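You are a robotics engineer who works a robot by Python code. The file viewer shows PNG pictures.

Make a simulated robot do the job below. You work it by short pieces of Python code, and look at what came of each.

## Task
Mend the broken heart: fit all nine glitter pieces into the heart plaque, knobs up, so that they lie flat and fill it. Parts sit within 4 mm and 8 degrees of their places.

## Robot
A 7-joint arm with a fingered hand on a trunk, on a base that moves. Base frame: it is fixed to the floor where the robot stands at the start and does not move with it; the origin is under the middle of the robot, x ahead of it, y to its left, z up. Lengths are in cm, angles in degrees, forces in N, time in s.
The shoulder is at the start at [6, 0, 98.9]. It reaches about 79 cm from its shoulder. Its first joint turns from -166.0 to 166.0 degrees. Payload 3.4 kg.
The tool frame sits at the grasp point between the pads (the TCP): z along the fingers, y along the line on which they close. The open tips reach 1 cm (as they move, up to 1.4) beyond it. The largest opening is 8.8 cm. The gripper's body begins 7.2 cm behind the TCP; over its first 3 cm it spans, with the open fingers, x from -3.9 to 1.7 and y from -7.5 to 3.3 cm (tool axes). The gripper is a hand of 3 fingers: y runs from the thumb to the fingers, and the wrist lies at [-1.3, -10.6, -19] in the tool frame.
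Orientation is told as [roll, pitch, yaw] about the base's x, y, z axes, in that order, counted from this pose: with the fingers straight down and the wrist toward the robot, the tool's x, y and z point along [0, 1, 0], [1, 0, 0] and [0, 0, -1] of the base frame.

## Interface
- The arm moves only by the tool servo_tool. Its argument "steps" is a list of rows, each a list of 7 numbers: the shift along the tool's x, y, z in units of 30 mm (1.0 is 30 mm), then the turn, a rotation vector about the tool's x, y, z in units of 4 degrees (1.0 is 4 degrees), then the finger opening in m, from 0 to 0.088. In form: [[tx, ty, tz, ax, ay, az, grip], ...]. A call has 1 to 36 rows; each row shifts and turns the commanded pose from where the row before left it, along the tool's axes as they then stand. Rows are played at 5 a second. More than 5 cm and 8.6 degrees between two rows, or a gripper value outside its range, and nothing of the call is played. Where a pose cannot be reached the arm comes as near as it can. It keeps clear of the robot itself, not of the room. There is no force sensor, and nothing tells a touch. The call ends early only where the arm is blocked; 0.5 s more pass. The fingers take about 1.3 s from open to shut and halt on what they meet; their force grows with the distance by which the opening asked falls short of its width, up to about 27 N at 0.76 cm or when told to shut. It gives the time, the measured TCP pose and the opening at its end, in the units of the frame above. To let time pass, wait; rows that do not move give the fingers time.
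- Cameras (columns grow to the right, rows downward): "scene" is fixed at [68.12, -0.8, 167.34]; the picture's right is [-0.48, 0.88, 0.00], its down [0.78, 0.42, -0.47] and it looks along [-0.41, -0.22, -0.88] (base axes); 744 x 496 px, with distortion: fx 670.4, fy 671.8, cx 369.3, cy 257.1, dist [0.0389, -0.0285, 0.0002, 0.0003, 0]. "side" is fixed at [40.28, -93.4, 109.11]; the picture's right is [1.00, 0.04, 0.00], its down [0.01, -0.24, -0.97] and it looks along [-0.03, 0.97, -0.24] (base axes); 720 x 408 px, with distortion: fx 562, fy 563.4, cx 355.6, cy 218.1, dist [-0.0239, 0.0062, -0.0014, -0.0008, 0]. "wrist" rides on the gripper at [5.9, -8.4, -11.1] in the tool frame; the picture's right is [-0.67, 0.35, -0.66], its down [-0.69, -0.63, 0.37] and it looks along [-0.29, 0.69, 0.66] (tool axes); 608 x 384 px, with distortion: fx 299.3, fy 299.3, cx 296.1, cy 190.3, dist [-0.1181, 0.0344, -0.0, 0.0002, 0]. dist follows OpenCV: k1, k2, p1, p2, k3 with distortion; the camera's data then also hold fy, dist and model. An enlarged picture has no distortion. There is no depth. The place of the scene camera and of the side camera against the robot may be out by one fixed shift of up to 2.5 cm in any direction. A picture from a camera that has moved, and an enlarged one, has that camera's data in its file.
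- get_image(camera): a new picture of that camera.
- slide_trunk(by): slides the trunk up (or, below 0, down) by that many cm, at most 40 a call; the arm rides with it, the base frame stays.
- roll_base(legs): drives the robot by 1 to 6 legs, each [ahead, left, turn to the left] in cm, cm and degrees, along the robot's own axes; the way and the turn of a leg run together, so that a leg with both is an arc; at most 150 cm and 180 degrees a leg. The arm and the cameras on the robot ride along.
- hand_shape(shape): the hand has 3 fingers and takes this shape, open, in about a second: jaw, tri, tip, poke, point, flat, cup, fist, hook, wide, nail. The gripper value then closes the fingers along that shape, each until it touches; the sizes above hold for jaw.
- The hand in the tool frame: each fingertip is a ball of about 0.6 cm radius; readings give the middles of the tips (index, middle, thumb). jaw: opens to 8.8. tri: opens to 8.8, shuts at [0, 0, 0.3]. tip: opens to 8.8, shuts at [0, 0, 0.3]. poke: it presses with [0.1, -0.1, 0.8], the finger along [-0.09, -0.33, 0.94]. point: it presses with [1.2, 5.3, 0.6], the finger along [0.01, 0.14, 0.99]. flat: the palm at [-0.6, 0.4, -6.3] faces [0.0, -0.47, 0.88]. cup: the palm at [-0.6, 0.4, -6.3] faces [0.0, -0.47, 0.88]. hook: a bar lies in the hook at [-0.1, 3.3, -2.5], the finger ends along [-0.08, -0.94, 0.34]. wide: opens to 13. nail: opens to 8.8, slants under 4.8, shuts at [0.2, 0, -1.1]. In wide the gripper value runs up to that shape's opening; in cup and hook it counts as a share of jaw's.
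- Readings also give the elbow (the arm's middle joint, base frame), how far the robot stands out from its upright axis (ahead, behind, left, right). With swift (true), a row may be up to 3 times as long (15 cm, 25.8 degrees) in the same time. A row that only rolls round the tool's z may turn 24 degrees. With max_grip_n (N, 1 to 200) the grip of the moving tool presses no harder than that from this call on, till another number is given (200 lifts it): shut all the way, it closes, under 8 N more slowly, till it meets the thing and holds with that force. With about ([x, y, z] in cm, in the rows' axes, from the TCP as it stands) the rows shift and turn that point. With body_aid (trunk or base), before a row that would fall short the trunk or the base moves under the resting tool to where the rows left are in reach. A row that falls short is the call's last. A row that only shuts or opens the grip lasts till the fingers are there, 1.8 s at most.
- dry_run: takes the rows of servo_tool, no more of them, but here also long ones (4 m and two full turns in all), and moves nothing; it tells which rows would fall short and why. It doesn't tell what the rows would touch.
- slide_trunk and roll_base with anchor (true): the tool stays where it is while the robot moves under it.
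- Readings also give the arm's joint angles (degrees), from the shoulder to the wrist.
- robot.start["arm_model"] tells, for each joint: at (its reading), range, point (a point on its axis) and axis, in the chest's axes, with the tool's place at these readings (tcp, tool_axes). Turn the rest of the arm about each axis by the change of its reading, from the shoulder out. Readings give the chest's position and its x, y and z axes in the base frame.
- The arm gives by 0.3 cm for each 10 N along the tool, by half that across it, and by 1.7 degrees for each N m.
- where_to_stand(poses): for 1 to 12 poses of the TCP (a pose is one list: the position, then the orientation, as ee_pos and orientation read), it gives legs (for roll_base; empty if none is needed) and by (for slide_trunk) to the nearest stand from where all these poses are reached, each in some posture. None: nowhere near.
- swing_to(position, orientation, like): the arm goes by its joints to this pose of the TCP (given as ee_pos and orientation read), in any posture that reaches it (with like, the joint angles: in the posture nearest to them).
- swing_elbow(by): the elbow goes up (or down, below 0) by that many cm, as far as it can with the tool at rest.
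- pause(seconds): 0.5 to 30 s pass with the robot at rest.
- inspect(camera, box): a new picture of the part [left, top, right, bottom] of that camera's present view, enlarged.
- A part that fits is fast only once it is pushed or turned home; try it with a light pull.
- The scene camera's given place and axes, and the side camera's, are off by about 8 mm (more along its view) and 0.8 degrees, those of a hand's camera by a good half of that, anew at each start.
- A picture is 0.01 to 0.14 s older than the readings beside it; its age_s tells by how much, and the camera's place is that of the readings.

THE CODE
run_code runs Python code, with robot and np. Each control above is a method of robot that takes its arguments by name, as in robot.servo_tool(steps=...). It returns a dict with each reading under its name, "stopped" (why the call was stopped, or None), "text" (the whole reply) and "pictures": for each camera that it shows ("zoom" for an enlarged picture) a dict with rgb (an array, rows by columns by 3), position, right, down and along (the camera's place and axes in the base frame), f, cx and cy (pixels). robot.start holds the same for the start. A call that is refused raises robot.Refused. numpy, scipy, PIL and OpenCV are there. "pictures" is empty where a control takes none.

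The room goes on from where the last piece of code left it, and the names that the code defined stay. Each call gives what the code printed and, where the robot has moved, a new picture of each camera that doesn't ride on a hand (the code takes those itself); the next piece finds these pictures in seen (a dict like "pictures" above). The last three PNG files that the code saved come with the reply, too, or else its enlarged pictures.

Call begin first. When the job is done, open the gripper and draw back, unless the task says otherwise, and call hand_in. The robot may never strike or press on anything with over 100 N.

Request:
begin()

```text
The code runs in /workdir/runs/start0.
t: 0.0
ee_pos: [15.02, -33.68, 103.14]
orientation: [0.0, -0.1, 0.0]
opening: 8.73
shape: jaw
fingertips: [[0.48, 4.91, 0.17], [-0.92, 4.93, 0.27], [-0.04, -5.03, 0.13]]
joint angles: [-8.5, -25.2, -83.5, 100.5, 11.3, 73.3, -78.8]
elbow: [-3.89, -4.85, 122.77]
trunk travel left (down, up): [-46.2, 12.8]
robot x, y, heading: [-0.48, 0.17, 0.1]
stands out: [24.5, 24.5, 24.0, 39.1]
chest position: [-0.11, 0.11, 98.88]
chest axes: [[1.0, 0.0, 0.0011], [0.0, 1.0, 0.0], [-0.0011, 0.0, 1.0]]
at 0 s; pictures: scene, side
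```

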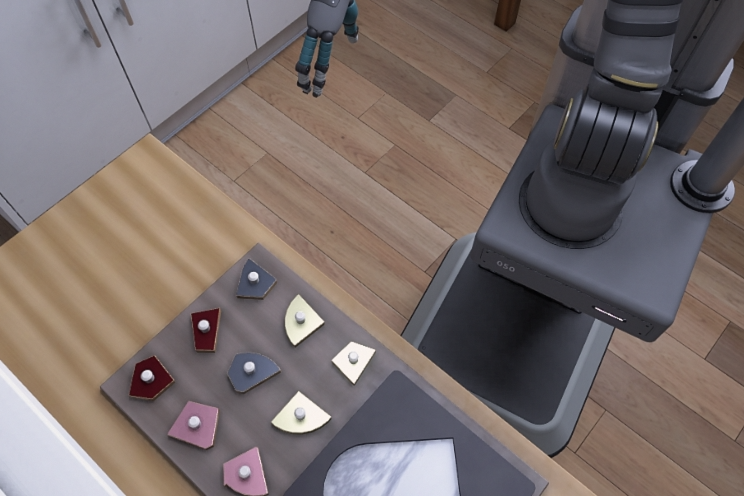

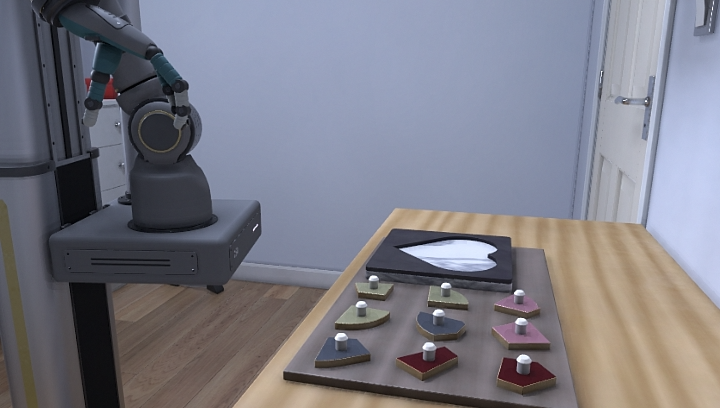

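```python
import json, time
print({k:(v if k!='pictures' else list(v.keys())) for k,v in robot.start.items() if k!='text'})
for c,p in robot.start['pictures'].items():
    print(c,{k:v for k,v in p.items() if k!='rgb'})
a=robot.inspect(camera='scene',box=[90,230,490,496])
b=robot.inspect(camera='side',box=[270,200,590,408])
w=robot.get_image(camera='wrist')
print(w['text'])
print({k:v for k,v in w['pictures']['wrist'].items() if k!='rgb'})
print({k:v for k,v in a['pictures']['zoom'].items() if k!='rgb'}, a['pictures']['zoom']['rgb'].shape)
from PIL import Image
Image.fromarray(a['pictures']['zoom']['rgb']).save('a.png')
Image.fromarray(b['pictures']['zoom']['rgb']).save('b.png')
Image.fromarray(w['pictures']['wrist']['rgb']).save('w.png')
```

```text
{'stopped': None, 't': 0.0, 'ee_pos': [15.02, -33.68, 103.14], 'orientation': [0.0, -0.1, 0.0], 'opening': 8.73, 'shape': 'jaw', 'fingertips': [[0.48, 4.91, 0.17], [-0.92, 4.93, 0.27], [-0.04, -5.03, 0.13]], 'joint angles': [-8.5, -25.2, -83.5, 100.5, 11.3, 73.3, -78.8], 'elbow': [-3.89, -4.85, 122.77], 'trunk travel left (down, up)': [-46.2, 12.8], 'robot x, y, heading': [-0.48, 0.17, 0.1], 'stands out': [24.5, 24.5, 24.0, 39.1], 'chest position': [-0.11, 0.11, 98.88], 'chest axes': [[1.0, 0.0, 0.0011], [0.0, 1.0, 0.0], [-0.0011, 0.0, 1.0]], 'pictures': ['scene', 'wrist', 'side'], 'arm_model': {'at': [-8.47, -25.18, -83.45, 100.54, 11.29, 73.29, -78.82], 'range': [[-164.0, 164.0], [-84.0, 118.0], [-147.0, 147.0], [2.0, 147.0], [-164.0, 164.0], [-115.0, 115.0], [-172.0, 172.0]], 'point': [[6.09, 0.0, -15.32], [6.11, 0.0, 0.03], [2.83, -0.49, 7.1], [-3.97, -4.95, 23.77], [-2.04, -15.11, 25.67], [4.74, -34.95, 23.18], [8.95, -34.95, 17.58]], 'axis': [[-0.0011, 0.0, -1.0], [-0.1473, 0.9891, 0.0002], [-0.4199, -0.0627, 0.9054],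 [0.8729, 0.2452, 0.4218], [0.3211, -0.9396, -0.1182], [0.7841, 0.1938, 0.5896], [0.601, 0.0, -0.7993]], 'slides': [False, False, False, False, False, False, False], 'tcp': [15.31, -33.68, 4.18], 'tool_axes': [[0.0001, 1.0, 0.0], [1.0, -0.0001, -0.0011], [-0.0011, 0.0, -1.0]]}}
scene {'position': array([ 68.12,  -0.8 , 167.34]), 'right': array([-0.4775,  0.8787,  0.    ]), 'down': array([ 0.7771,  0.4223, -0.4667]), 'along': array([-0.4101, -0.2228, -0.8844]), 'f': 670.4, 'cx': 369.3, 'cy': 257.1, 'fy': 671.8, 'dist': array([ 0.0389, -0.0285,  0.0002,  0.0003,  0.    ]), 'model': 'radial', 'age_s': 0.045}
wrist {'position': array([  6.62, -27.73, 114.1 ]), 'right': array([ 0.348 , -0.6709,  0.6549]), 'down': array([-0.6304, -0.6845, -0.3664]), 'along': array([ 0.6939, -0.2852, -0.6611]), 'f': 299.3, 'cx': 296.1, 'cy': 190.3, 'fy': 299.3, 'dist': array([-0.1181,  0.0344, -0.    ,  0.0002,  0.    ]), 'model': 'radial', 'age_s': 0.022}
side {'position': array([ 40.28, -93.4 , 109.11]), 'right': array([0.9994, 0.0356, 0.    ]), 'down': array([ 0.0087, -0.2437, -0.9698]), 'along': array([-0.0346,  0.9692, -0.2439]), 'f': 562.0, 'cx': 355.6, 'cy': 218.1, 'fy': 563.4, 'dist': array([-0.0239,  0.0062, -0.0014, -0.0008,  0.    ]), 'model': 'radial', 'age_s': 0.039}
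taken
{'position': array([  6.62, -27.73, 114.1 ]), 'right': array([ 0.348 , -0.6709,  0.6549]), 'down': array([-0.6304, -0.6845, -0.3664]), 'along': array([ 0.6939, -0.2852, -0.6611]), 'f': 299.3, 'cx': 296.1, 'cy': 190.3, 'fy': 299.3, 'dist': array([-0.1181,  0.0344, -0.    ,  0.0002,  0.    ]), 'model': 'radial', 'age_s': 0.022}
{'position': array([ 68.12,  -0.8 , 167.34]), 'right': array([-0.4775,  0.8787,  0.    ]), 'down': array([ 0.7771,  0.4223, -0.4667]), 'along': array([-0.4101, -0.2228, -0.8844]), 'f': 1252.3, 'cx': 518.7, 'cy': 53.8, 'age_s': 0.045} (500, 744, 3)
at 0 s; pictures: a.png, b.png, w.png
```

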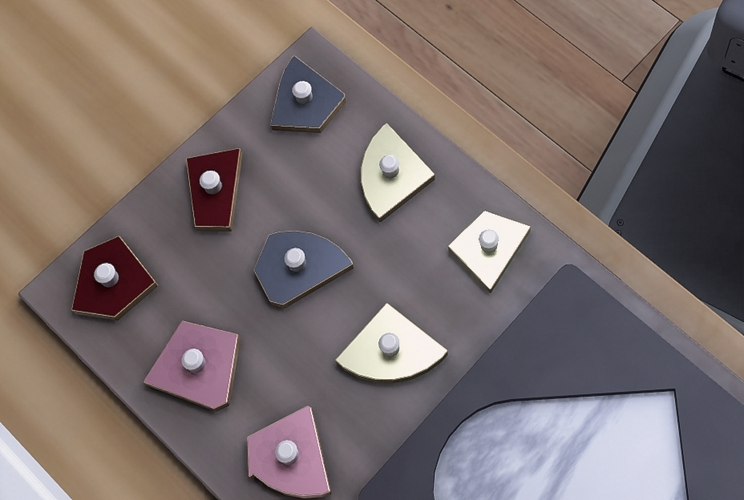

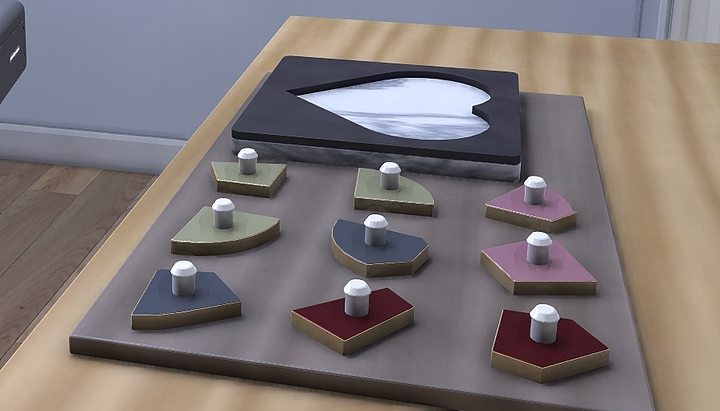

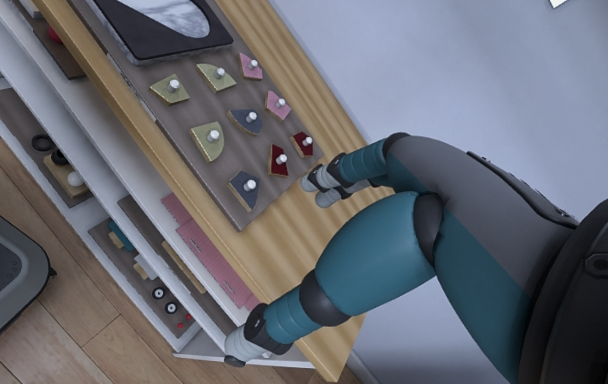

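```python
import cv2
from scipy.spatial.transform import Rotation as Rot
from scipy.optimize import least_squares
np.set_printoptions(precision=3,suppress=True,linewidth=150)
def camK(p):
    return np.array([[p['f'],0,p['cx']],[0,p.get('fy',p['f']),p['cy']],[0,0,1.]]), np.array(p.get('dist',np.zeros(5)),float)
def camR(p):
    R=np.array([p['right'],p['down'],p['along']],float)
    u,s,vt=np.linalg.svd(R); return u@vt
def rays(p,uv):
    K,d=camK(p); uv=np.asarray(uv,float).reshape(-1,1,2)
    n=cv2.undistortPointsIter(uv,K,d,None,None,(cv2.TERM_CRITERIA_COUNT|cv2.TERM_CRITERIA_EPS,50,1e-9)).reshape(-1,2)
    v=np.c_[n,np.ones(len(n))]@camR(p)
    return v/np.linalg.norm(v,axis=1)[:,None]
def proj(p,X):
    K,d=camK(p); X=np.asarray(X,float).reshape(-1,3)
    c=(X-p['position'])@camR(p).T
    x=c[:,0]/c[:,2]; y=c[:,1]/c[:,2]; r2=x*x+y*y
    k=1+d[0]*r2+d[1]*r2*r2+d[4]*r2**3
    xd=x*k+2*d[2]*x*y+d[3]*(r2+2*x*x); yd=y*k+d[2]*(r2+2*y*y)+2*d[3]*x*y
    return np.c_[K[0,0]*xd+K[0,2],K[1,1]*yd+K[1,2]]
def onz(p,uv,z):
    v=rays(p,uv); t=(z-p['position'][2])/v[:,2]
    return p['position']+v*t[:,None]
def tri(obs):
    A=np.zeros((3,3));B=np.zeros(3);L=[]
    for p,uv in obs:
        v=rays(p,uv)[0]; M=np.eye(3)-np.outer(v,v); A+=M;B+=M@p['position'];L.append((M,p['position']))
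    X=np.linalg.solve(A,B); return X,[np.linalg.norm(M@(X-o)) for M,o in L]
A=a['pictures']['zoom'];B=b['pictures']['zoom'];W=w['pictures']['wrist']
ka=[(302,89),(389,163),(489,238),(209,179),(294,256),(389,342),(104,272),(192,358),(286,450)]
kb=[(183,265),(222,201),(247,151),(357,283),(375,217),(389,165),(544,308),(539,236),(535,180)]
kw=[(251,184),(215,134),(174,84),(283,157),(254,116),(222,72),(309,139),(282,101),(255,63)]
for i in range(9):
    print(i,tri([(A,ka[i]),(B,kb[i])]),tri([(A,ka[i]),(B,kb[i]),(W,kw[i])]))
print(tri([(A,(675,390)),(B,(287,91))]))
print(tri([(A,(312,27)),(B,(70,337))]))
```

```text
0 (array([ 37.568, -35.831,  80.817]), [np.float64(1.0365201122402443), np.float64(1.0365201122402345)]) (array([ 37.176, -35.653,  80.175]), [np.float64(1.303956416939406), np.float64(1.0210368396907334), np.float64(0.7967320956305292)])
1 (array([ 39.608, -26.668,  80.917]), [np.float64(1.1036560171619187), np.float64(1.1036560171619174)]) (array([ 39.219, -26.528,  80.27 ]), [np.float64(1.3486055103752967), np.float64(1.0959125471329145), np.float64(0.7914864375547428)])
2 (array([ 41.182, -17.212,  80.921]), [np.float64(1.1018101029705765), np.float64(1.1018101029705631)]) (array([ 40.748, -17.063,  80.175]), [np.float64(1.3610201224064091), np.float64(1.146474492662124), np.float64(0.8839958134962893)])
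3 (array([ 47.235, -37.631,  80.891]), [np.float64(0.979587088905738), np.float64(0.9795870889057435)]) (array([ 46.945, -37.466,  80.212]), [np.float64(1.2560536856890643), np.float64(0.969682730198822), np.float64(0.8182999385164877)])
4 (array([ 49.203, -28.763,  80.982]), [np.float64(1.0145192199728292), np.float64(1.0145192199728295)]) (array([ 48.889, -28.725,  80.284]), [np.float64(1.2478163351232634), np.float64(1.0536161409939913), np.float64(0.8231710056083772)])
5 (array([ 51.227, -19.506,  80.957]), [np.float64(1.0604521764642574), np.float64(1.0604521764642456)]) (array([ 50.921, -19.46 ,  80.229]), [np.float64(1.2773166212245501), np.float64(1.1167096036950164), np.float64(0.8270508476013547)])
6 (array([ 56.807, -39.945,  80.901]), [np.float64(0.9155220625730803), np.float64(0.9155220625730593)]) (array([ 56.609, -39.823,  80.221]), [np.float64(1.1972263902880769), np.float64(0.8957735693385901), np.float64(0.8093618935634149)])
7 (array([ 58.837, -30.822,  80.899]), [np.float64(0.9357272313524979), np.float64(0.9357272313524948)]) (array([ 58.629, -30.687,  80.192]), [np.float64(1.213259122255114), np.float64(0.9338240757945677), np.float64(0.8261649187659741)])
8 (array([ 60.867, -21.682,  80.937]), [np.float64(0.9657802855532648), np.float64(0.9657802855532605)]) (array([ 60.651, -21.584,  80.198]), [np.float64(1.2162655257462425), np.float64(1.0012987120014734), np.float64(0.8303909102980664)])
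(array([44.577, -0.664, 80.508]), [np.float64(1.0651059382074486), np.float64(1.065105938207441)])
(array([ 31.55 , -39.369,  78.129]), [np.float64(1.0008659588485411), np.float64(1.00086595884855)])
at 0 s; pictures: none, as the robot has not moved
```

```python
R0=np.array([[0,1,0],[1,0,0],[0,0,-1.]]).T
def o2R(o): return Rot.from_euler('xyz',o,degrees=True).as_matrix()@R0
def R2o(R): return Rot.from_matrix(R@R0.T).as_euler('xyz',degrees=True)
S={'r':robot.start,'grip':0.088}
def upd(r):
    if 'ee_pos' in r: S['r']=r
    return r
def pose(): return np.array(S['r']['ee_pos'],float),o2R(S['r']['orientation'])
def mkrows(p0,Ra,p1,Rb,grip,step=3.0,astep=7.0,nmin=1):
    rv=Rot.from_matrix(Ra.T@Rb).as_rotvec(); d=np.array(p1,float)-p0
    n=int(max(nmin,np.ceil(np.linalg.norm(d)/step),np.ceil(np.degrees(np.linalg.norm(rv))/astep)))
    rows=[];R=Ra.copy()
    for i in range(n):
        rows.append([float(x) for x in list(R.T@d/n/3.0)+list(np.degrees(rv)/n/4.0)+[grip]])
        R=R@Rot.from_rotvec(rv/n).as_matrix()
    return rows
def show(r=None):
    r=r or S['r']; print('t',r.get('t'),r.get('ee_pos'),r.get('orientation'),'open',r.get('opening'),'J',r.get('joint angles'),'elb',r.get('elbow'),'stop',r.get('stopped'))
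def goto(p,R,grip=None,step=3.0,astep=7.0,**kw):
    if grip is not None: S['grip']=grip
    p0,Ra=pose(); rows=mkrows(p0,Ra,p,R,S['grip'],step,astep)
    for i in range(0,len(rows),36):
        r=upd(robot.servo_tool(steps=rows[i:i+36],**kw))
        if r['stopped']: print('STOPPED',r['text']); break
    return r
def dry(p,R):
    p0,Ra=pose(); rows=mkrows(p0,Ra,p,R,S['grip'],step=8,astep=15)
    return robot.dry_run(steps=rows)
p0,Ra=pose()
Rc_tool=(camR(W)@Ra)  # rows: right, down, along in tool
pc_tool=Ra.T@(W['position']-p0)
print(Rc_tool,pc_tool)
# tool orientation with the camera looking straight down (min rotation)
def Rlook(yaw,frac=1.0):
    al=R0@Rc_tool[2]; ax=np.cross(al,[0,0,-1.]); ang=np.arcsin(np.linalg.norm(ax)); ax/=np.linalg.norm(ax)
    return Rot.from_euler('z',yaw,degrees=True).as_matrix()@Rot.from_rotvec(ax*ang*frac).as_matrix()@R0
def campose(c,R): return np.array(c,float)-R@pc_tool
R=Rlook(0); print(R2o(R), R@Rc_tool.T, R@pc_tool)
for c in [(49,-28,112),(52,0,112)]:
    p=campose(c,R); print(p); print(dry(p,R)['text'])
print(robot.start['text'])
```

```text
[[-0.671  0.349 -0.654]
 [-0.684 -0.631  0.365]
 [-0.285  0.693  0.662]] [  5.95   -8.381 -10.975]
[23.302 43.853  9.49 ] [[ 0.622 -0.783 -0.   ]
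 [-0.783 -0.622  0.   ]
 [-0.     0.    -1.   ]] [ 2.35   1.532 14.772]
[ 46.65  -29.532  97.228]
would fall short: row 5 (row 5: the arm is stretched; short by 4.7 cm and 7.0 degrees; no clear posture reaches the last pose from here; it does with the base 7.1 cm ahead and -7.1 to the left; it does with the tool turned by [-18.0, -23.0, 9.0] degrees about the base axes; with body_aid the robot looks for a place from which the rows are in reach)
fingertips at the last pose, as now bent (base frame): [[50.2, -28.4, 93.7], [50.1, -29.7, 93.2], [43.2, -30.1, 100.5]]
[49.65  -1.532 97.228]
every row is in reach
fingertips at the last pose, as now bent (base frame): [[53.2, -0.4, 93.7], [53.1, -1.7, 93.2], [46.2, -2.1, 100.5]]
t: 0.0
ee_pos: [15.02, -33.68, 103.14]
orientation: [0.0, -0.1, 0.0]
opening: 8.73
shape: jaw
fingertips: [[0.48, 4.91, 0.17], [-0.92, 4.93, 0.27], [-0.04, -5.03, 0.13]]
joint angles: [-8.5, -25.2, -83.5, 100.5, 11.3, 73.3, -78.8]
elbow: [-3.89, -4.85, 122.77]
trunk travel left (down, up): [-46.2, 12.8]
robot x, y, heading: [-0.48, 0.17, 0.1]
stands out: [24.5, 24.5, 24.0, 39.1]
chest position: [-0.11, 0.11, 98.88]
chest axes: [[1.0, 0.0, 0.0011], [0.0, 1.0, 0.0], [-0.0011, 0.0, 1.0]]
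at 0 s; pictures: scene, side
```

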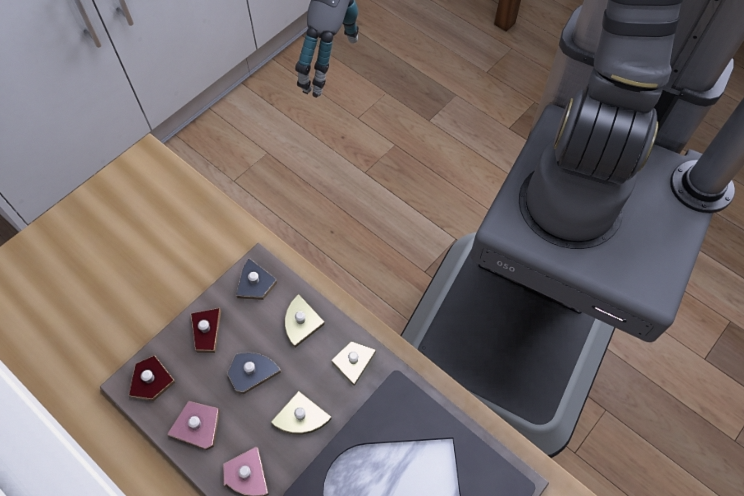

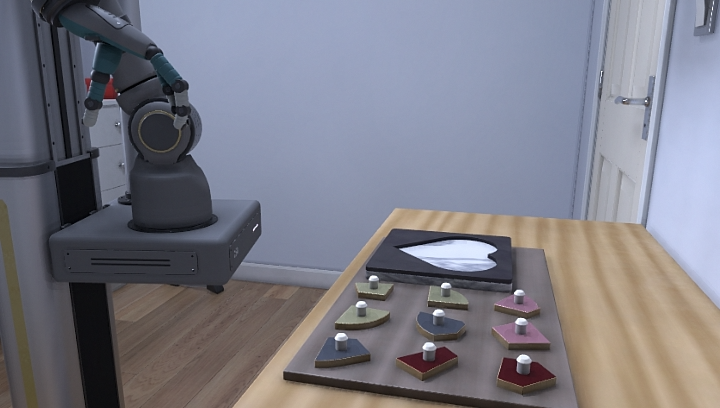

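```python
R=Rlook(0,0.65); p=campose((40,-22,110),R); print(p,R2o(R)); d=dry(p,R); print(d['text'])
if 'every row' in d['text']:
    r=goto(p,R); show(); print(r.keys(), r['pictures'].keys())
    w=robot.get_image(camera='wrist'); print(w.keys())
    Image.fromarray(w['pictures']['wrist']['rgb']).save('w.png')
```

```text
[ 41.704 -25.201  95.408] [13.153 28.928  3.407]
every row is in reach
fingertips at the last pose, as now bent (base frame): [[46.1, -24.4, 92.8], [46.0, -25.8, 92.4], [37.5, -25.4, 97.6]]
t 2.5 [41.77, -25.16, 95.28] [13.1, 29.1, 3.3] open 8.74 J [-104.7, -41.6, -123.2, 72.2, -20.7, 80.3, -19.9] elb [13.55, -16.98, 117.42] stop None
dict_keys(['stopped', 'text', 't', 'ee_pos', 'orientation', 'opening', 'shape', 'fingertips', 'joint angles', 'elbow', "joints allow a turn about the tool's z of", 'trunk travel left (down, up)', 'robot x, y, heading', 'stands out', 'chest position', 'chest axes', 'pictures']) dict_keys([])
dict_keys(['stopped', 'text', 'taken', 'pictures'])
at 3 s; pictures: scene, side, w.png
```

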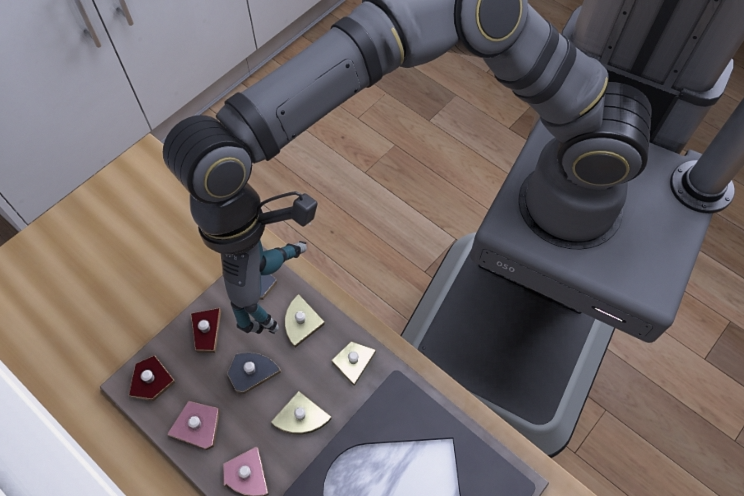

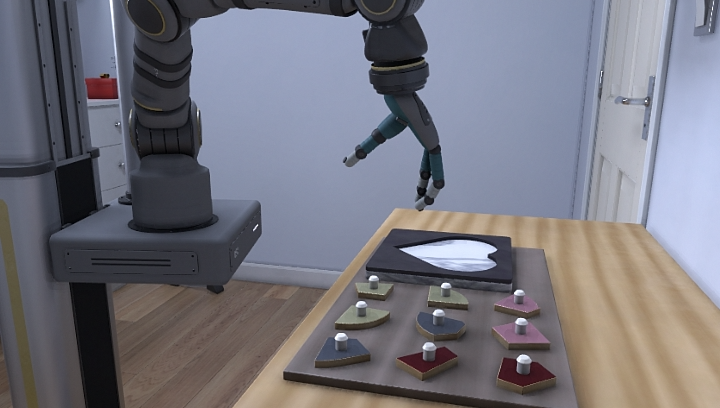

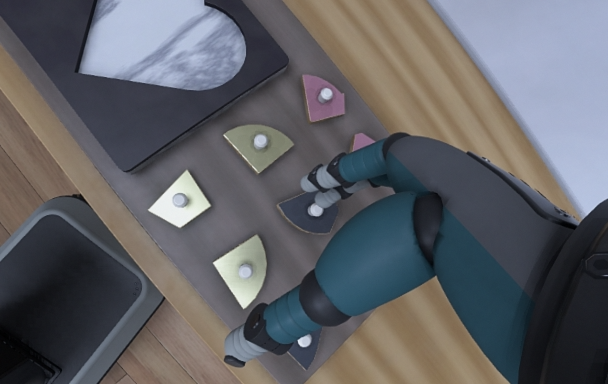

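```python
print(r['text'])
t0=time.time()
z=robot.inspect(camera='wrist',box=[130,100,332,228]); Z=z['pictures']['zoom']; print({k:v for k,v in Z.items() if k!='rgb'},Z['rgb'].shape,time.time()-t0)
print(z['text'])
print({k:v for k,v in w['pictures']['wrist'].items() if k!='rgb'})
p0,Ra=pose(); print(camR(Z)@Ra, Ra.T@(Z['position']-p0))
Image.fromarray(Z['rgb']).save('z.png')
z=robot.inspect(camera='wrist',box=[210,110,310,174]); Z=z['pictures']['zoom']; print({k:v for k,v in Z.items() if k!='rgb'},Z['rgb'].shape,time.time()-t0)
Image.fromarray(Z['rgb']).save('z2.png')
```

```text
t: 2.5
ee_pos: [41.77, -25.16, 95.28]
orientation: [13.1, 29.1, 3.3]
opening: 8.74
shape: jaw
fingertips: [[0.48, 4.91, 0.17], [-0.92, 4.93, 0.27], [-0.04, -5.03, 0.13]]
joint angles: [-104.7, -41.6, -123.2, 72.2, -20.7, 80.3, -19.9]
elbow: [13.55, -16.98, 117.42]
joints allow a turn about the tool's z of: [110.0, -50.0]
trunk travel left (down, up): [-46.2, 12.8]
robot x, y, heading: [-0.48, 0.17, 0.1]
stands out: [49.0, 24.5, 24.0, 36.0]
chest position: [0.02, 0.05, 98.86]
chest axes: [[1.0, 0.0, 0.0004], [0.0, 1.0, 0.0001], [-0.0004, -0.0001, 1.0]]
{'position': array([ 39.97, -22.09, 109.93]), 'right': array([ 0.586, -0.77 ,  0.254]), 'down': array([-0.765, -0.628, -0.141]), 'along': array([ 0.268, -0.112, -0.957]), 'f': 859.4, 'cx': 501.6, 'cy': 271.5, 'age_s': 0.041} (384, 608, 3) 1.3703861236572266
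2.87 times; it has an f, cx and cy of its own
{'position': array([ 39.97, -22.09, 109.93]), 'right': array([ 0.586, -0.77 ,  0.254]), 'down': array([-0.765, -0.628, -0.141]), 'along': array([ 0.268, -0.112, -0.957]), 'f': 299.3, 'cx': 296.1, 'cy': 190.3, 'fy': 299.3, 'dist': array([-0.118,  0.034, -0.   ,  0.   ,  0.   ]), 'model': 'radial', 'age_s': 0.041}
[[-0.671  0.349 -0.654]
 [-0.684 -0.63   0.367]
 [-0.284  0.694  0.662]] [  5.809  -8.541 -10.982]
{'position': array([ 39.97, -22.09, 109.93]), 'right': array([ 0.586, -0.77 ,  0.254]), 'down': array([-0.765, -0.628, -0.141]), 'along': array([ 0.268, -0.112, -0.957]), 'f': 1755.1, 'cx': 519.9, 'cy': 479.5, 'age_s': 0.041} (384, 608, 3) 2.9146568775177
at 3 s; pictures: z.png, z2.png
```

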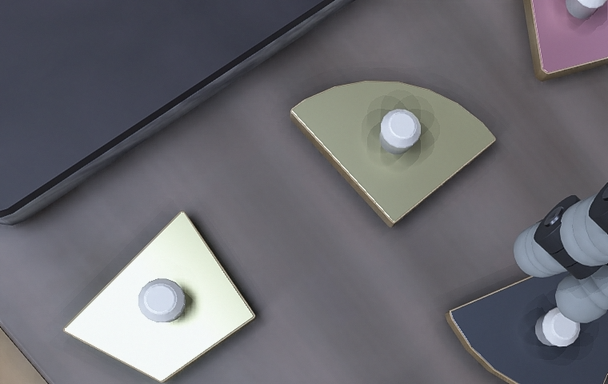

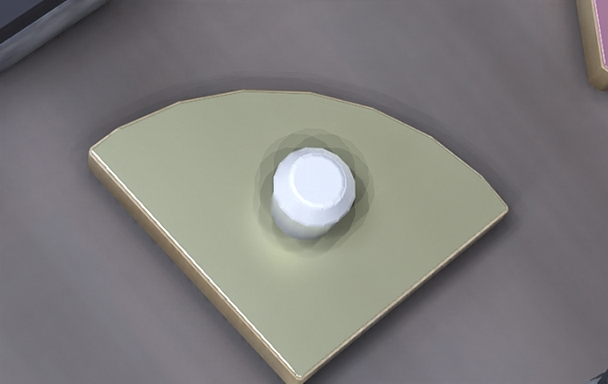

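```python
import pickle
def mosaic(cam,box,nx,ny,f):
    l,t,rr,bb=box; tiles=[]
    wx=(rr-l)/nx; wy=(bb-t)/ny
    for j in range(ny):
        for i in range(nx):
            bx=[max(l,l+i*wx-5),max(t,t+j*wy-5),min(rr,l+(i+1)*wx+5),min(bb,t+(j+1)*wy+5)]
            tiles.append(robot.inspect(camera=cam,box=[int(round(v)) for v in bx])['pictures']['zoom'])
    xs=[];ys=[]
    for T in tiles:
        h,w_=T['rgb'].shape[:2]
        xs+=[-T['cx']/T['f'],(w_-1-T['cx'])/T['f']]; ys+=[-T['cy']/T['f'],(h-1-T['cy'])/T['f']]
    cx=-min(xs)*f; cy=-min(ys)*f; Wd=int((max(xs)-min(xs))*f)+1; H=int((max(ys)-min(ys))*f)+1
    acc=np.zeros((H,Wd,3),np.float32); wt=np.zeros((H,Wd),np.float32)
    for T in tiles:
        s=f/T['f']; M=np.array([[s,0,cx-s*T['cx']],[0,s,cy-s*T['cy']]])
        h,w_=T['rgb'].shape[:2]
        yy,xx=np.mgrid[:h,:w_]; m=np.minimum(np.minimum(xx,w_-1-xx),np.minimum(yy,h-1-yy)).astype(np.float32).clip(0,25)
        im=cv2.warpAffine(T['rgb'].astype(np.float32),M,(Wd,H),flags=cv2.INTER_CUBIC,borderMode=cv2.BORDER_REPLICATE); mm=cv2.warpAffine(m,M,(Wd,H))
        acc+=im*mm[...,None]; wt+=mm
    T=tiles[0]
    P=dict(rgb=(acc/np.maximum(wt,1e-6)[...,None]).clip(0,255).astype(np.uint8),f=f,cx=cx,cy=cy,position=T['position'],right=T['right'],down=T['down'],along=T['along'],cam=cam,reading={k:v for k,v in S['r'].items() if k not in('pictures','text')})
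    return P
V={}
def sv(im,name): Image.fromarray(im).save(name)
V['w1']=mosaic('wrist',[0,0,450,384],3,3,800); sv(V['w1']['rgb'],'w1.png')
R=Rlook(0,1.0); p=campose((50,-6,110),R); d=dry(p,R); print(d['text'])
if 'every row' in d['text']:
    r=goto(p,R); show()
    V['w2']=mosaic('wrist',[0,0,608,384],3,3,800); sv(V['w2']['rgb'],'w2.png')
```

```text
every row is in reach
fingertips at the last pose, as now bent (base frame): [[51.1, -6.4, 91.8], [51.0, -7.7, 91.3], [44.1, -8.1, 98.6]]
t 4.4 [47.6, -7.41, 95.11] [23.3, 43.8, 9.5] open 8.74 J [-132.0, -47.9, -124.5, 64.7, -20.5, 92.0, 5.6] elb [21.63, -13.27, 114.62] stop None
at 4 s; pictures: scene, side, w1.png, w2.png
```

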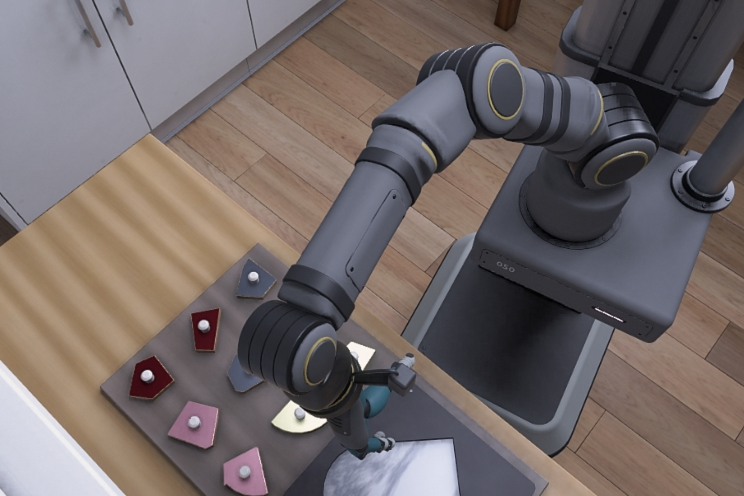

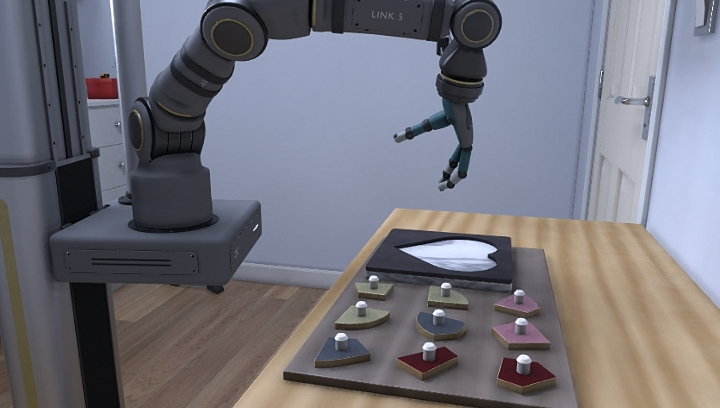

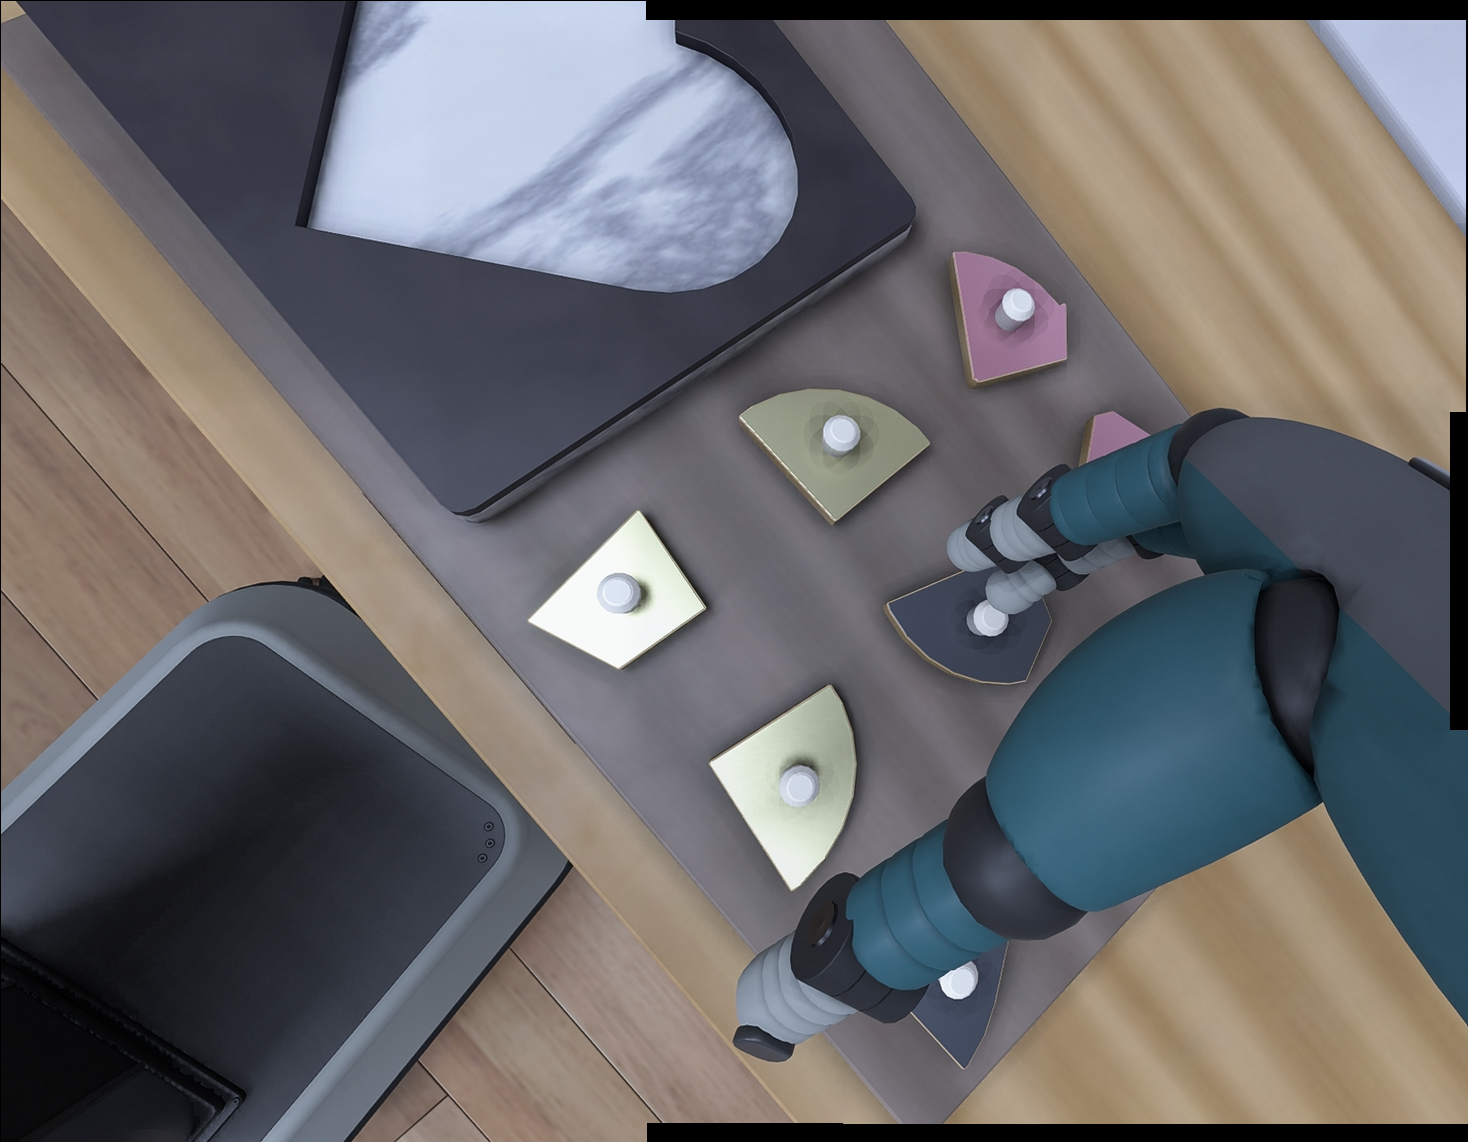

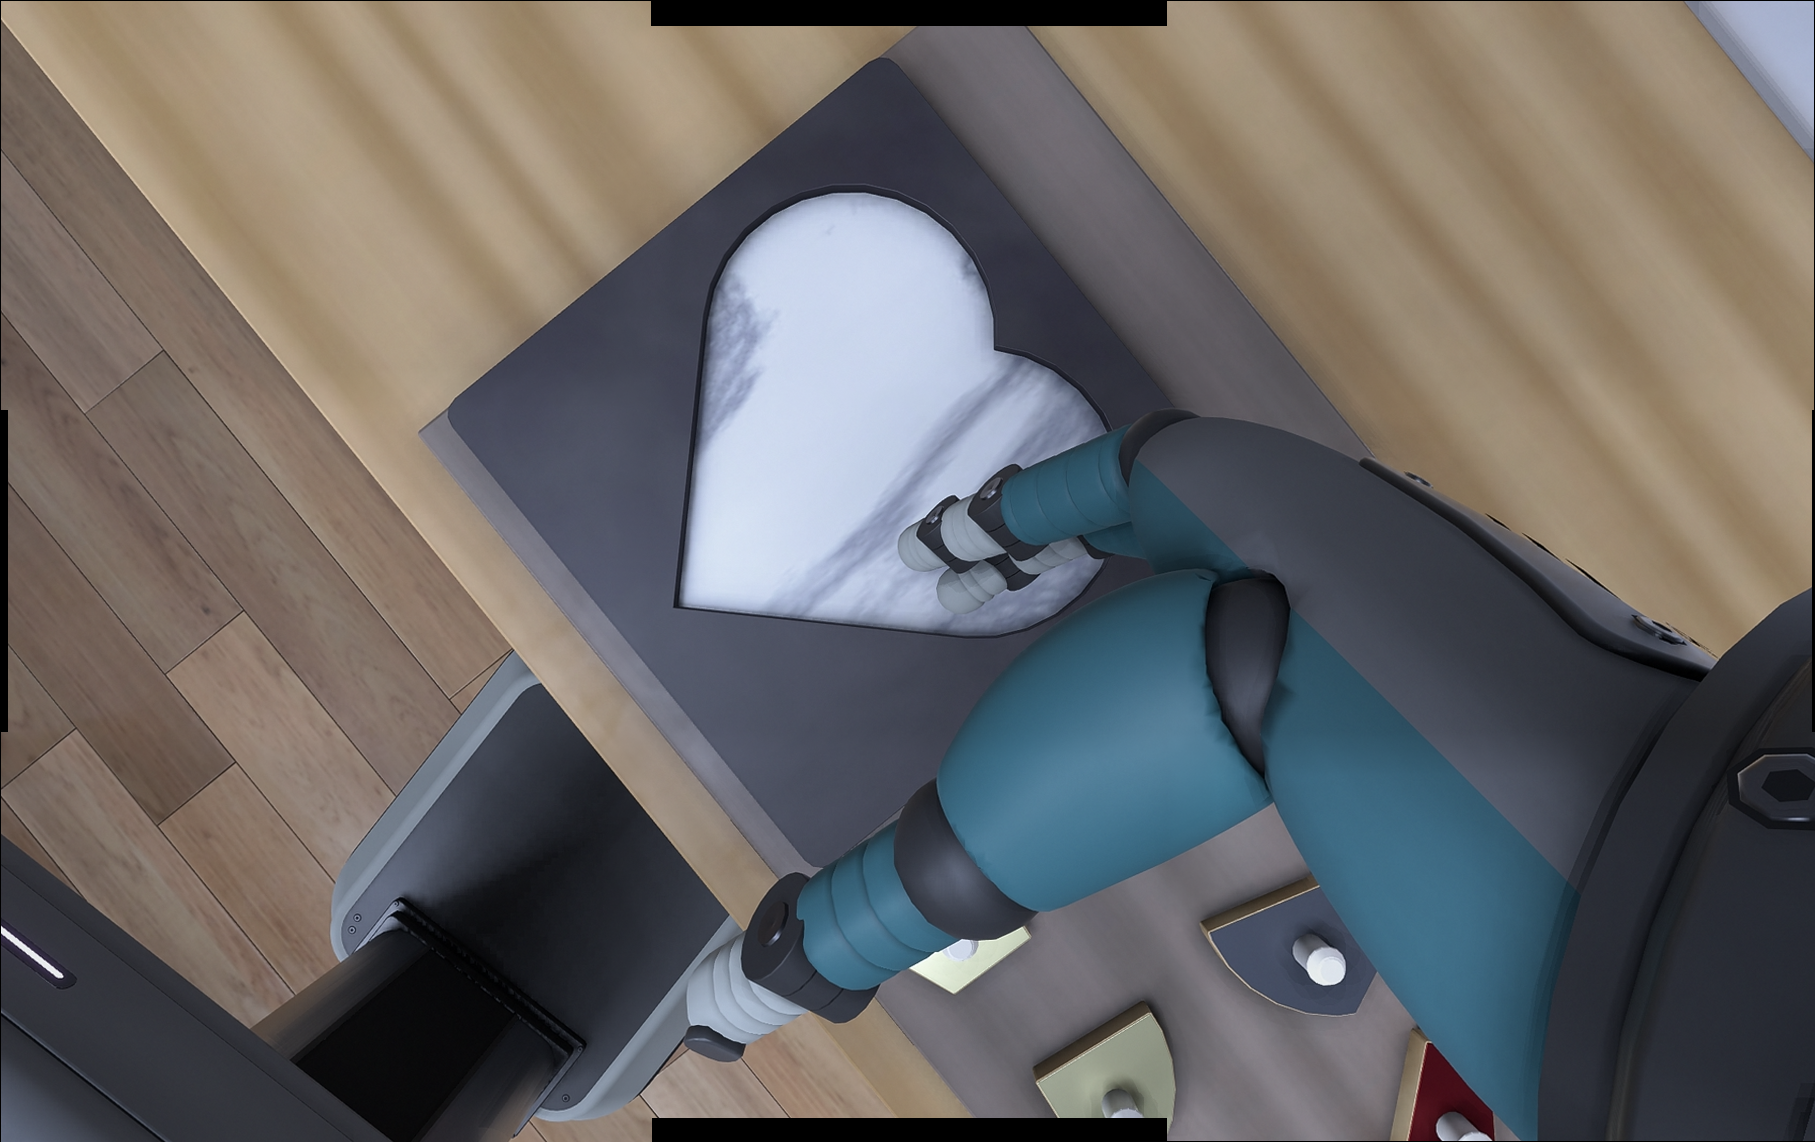

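```python
def view(name,c,R,box=[0,0,450,384],save=True):
    p=campose(c,R); d=dry(p,R)
    if 'every row' not in d['text']: print(name,d['text']); return
    r=goto(p,R); upd(robot.pause(seconds=0.5)); show()
    V[name]=mosaic('wrist',box,3,3,800)
    if save: sv(cv2.resize(V[name]['rgb'],None,fx=0.6,fy=0.6,interpolation=cv2.INTER_AREA),name+'.png')
view('w3',(49,-13.5,111),Rlook(0,0.95))
view('w4',(43,-36,109),Rlook(-10,0.5))
view('w5',(43,-44,108),Rlook(0,0.25))
```

```text
t 6.0 [47.16, -15.24, 96.22] [21.4, 41.9, 8.3] open 8.74 J [-128.8, -51.9, -125.3, 53.3, -24.7, 98.2, -3.7] elb [21.84, -15.35, 113.07] stop None
w4 would fall short: row 3, 4 (row 3: the arm is stretched; short by 1.8 cm and 2.0 degrees; no clear posture reaches the last pose from here; it does with the base 0.0 cm ahead and -10.0 to the left; it does with the tool turned by [-6.0, -29.0, -5.0] degrees about the base axes; with body_aid the robot looks for a place from which the rows are in reach)
fingertips at the last pose, as now bent (base frame): [[50.4, -40.7, 92.9], [50.2, -42.0, 92.6], [41.2, -39.9, 96.7]]
w5 would fall short: row 3, 4, 5 (row 3: the arm is stretched; short by 6.6 cm and 6.0 degrees; no clear posture reaches the last pose from here; it does with the base 0.0 cm ahead and -20.0 to the left; with body_aid the robot looks for a place from which the rows are in reach)
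fingertips at the last pose, as now bent (base frame): [[54.0, -48.6, 94.0], [54.1, -50.0, 93.8], [44.3, -49.2, 96.0]]
at 6 s; pictures: scene, side, w3.png
```

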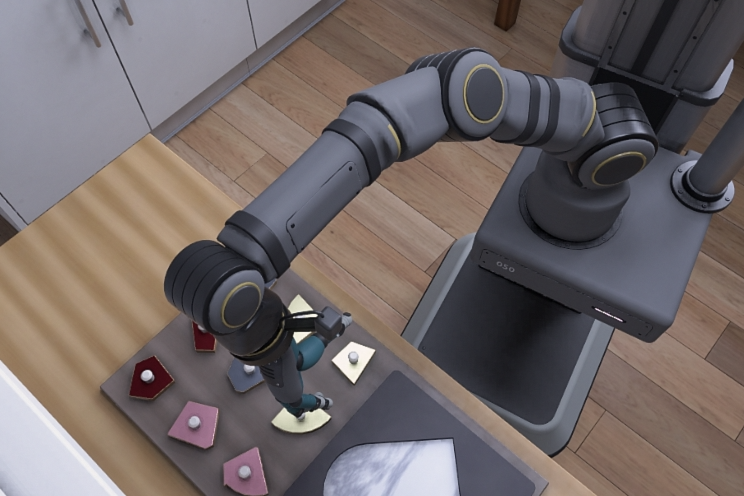

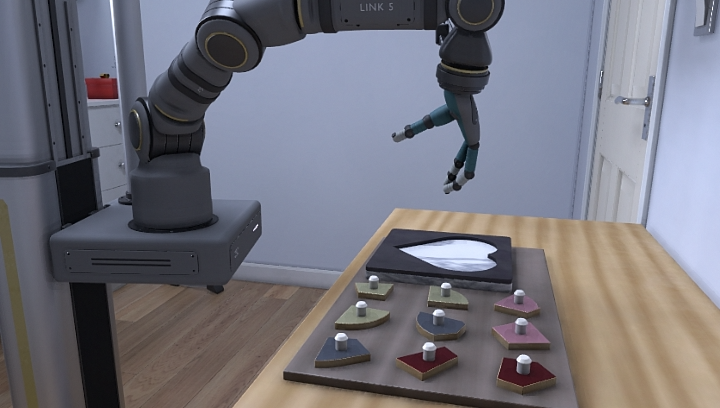

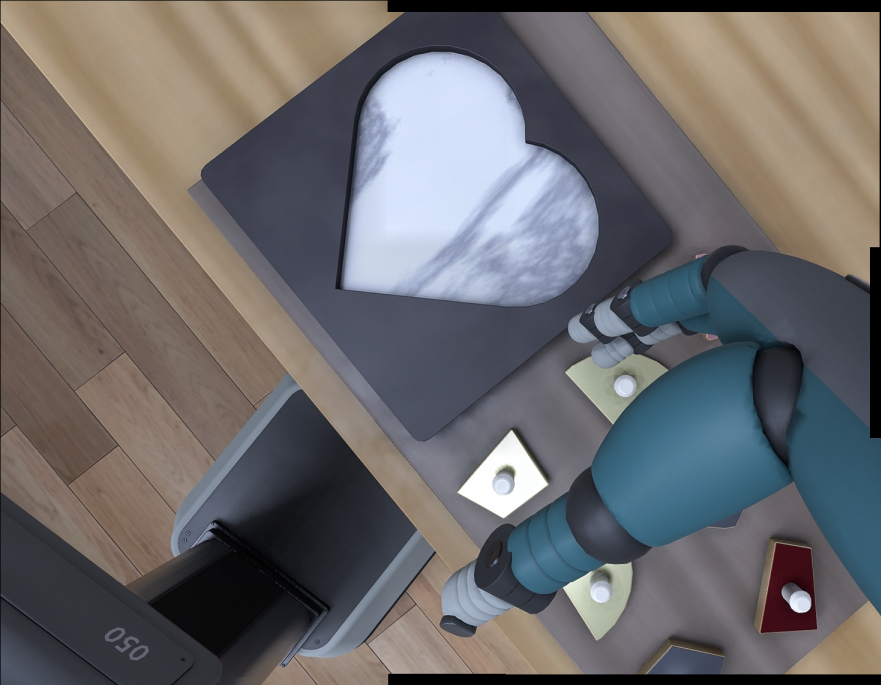

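```python
view('w4',(36,-37,108),Rlook(-15,0.5))
view('w5',(26,-44,106),Rlook(-5,0.15))
V['s1']=mosaic('scene',[90,230,570,496],4,3,2400); sv(V['s1']['rgb'],'s1.png')
V['d1']=mosaic('side',[270,210,590,408],3,3,2400)
```

```text
t 9.6 [38.31, -41.72, 93.95] [10.1, 22.1, -12.7] open 8.74 J [-104.4, -60.4, -124.2, 38.2, -31.4, 86.3, -26.8] elb [14.64, -21.98, 109.88] stop None
t 11.4 [32.62, -50.03, 93.72] [2.5, 6.9, -5.2] open 8.74 J [-91.9, -65.0, -116.8, 35.4, -29.5, 79.1, -51.7] elb [9.88, -24.06, 108.41] stop None
at 11 s; pictures: scene, side, w4.png, w5.png, s1.png
```

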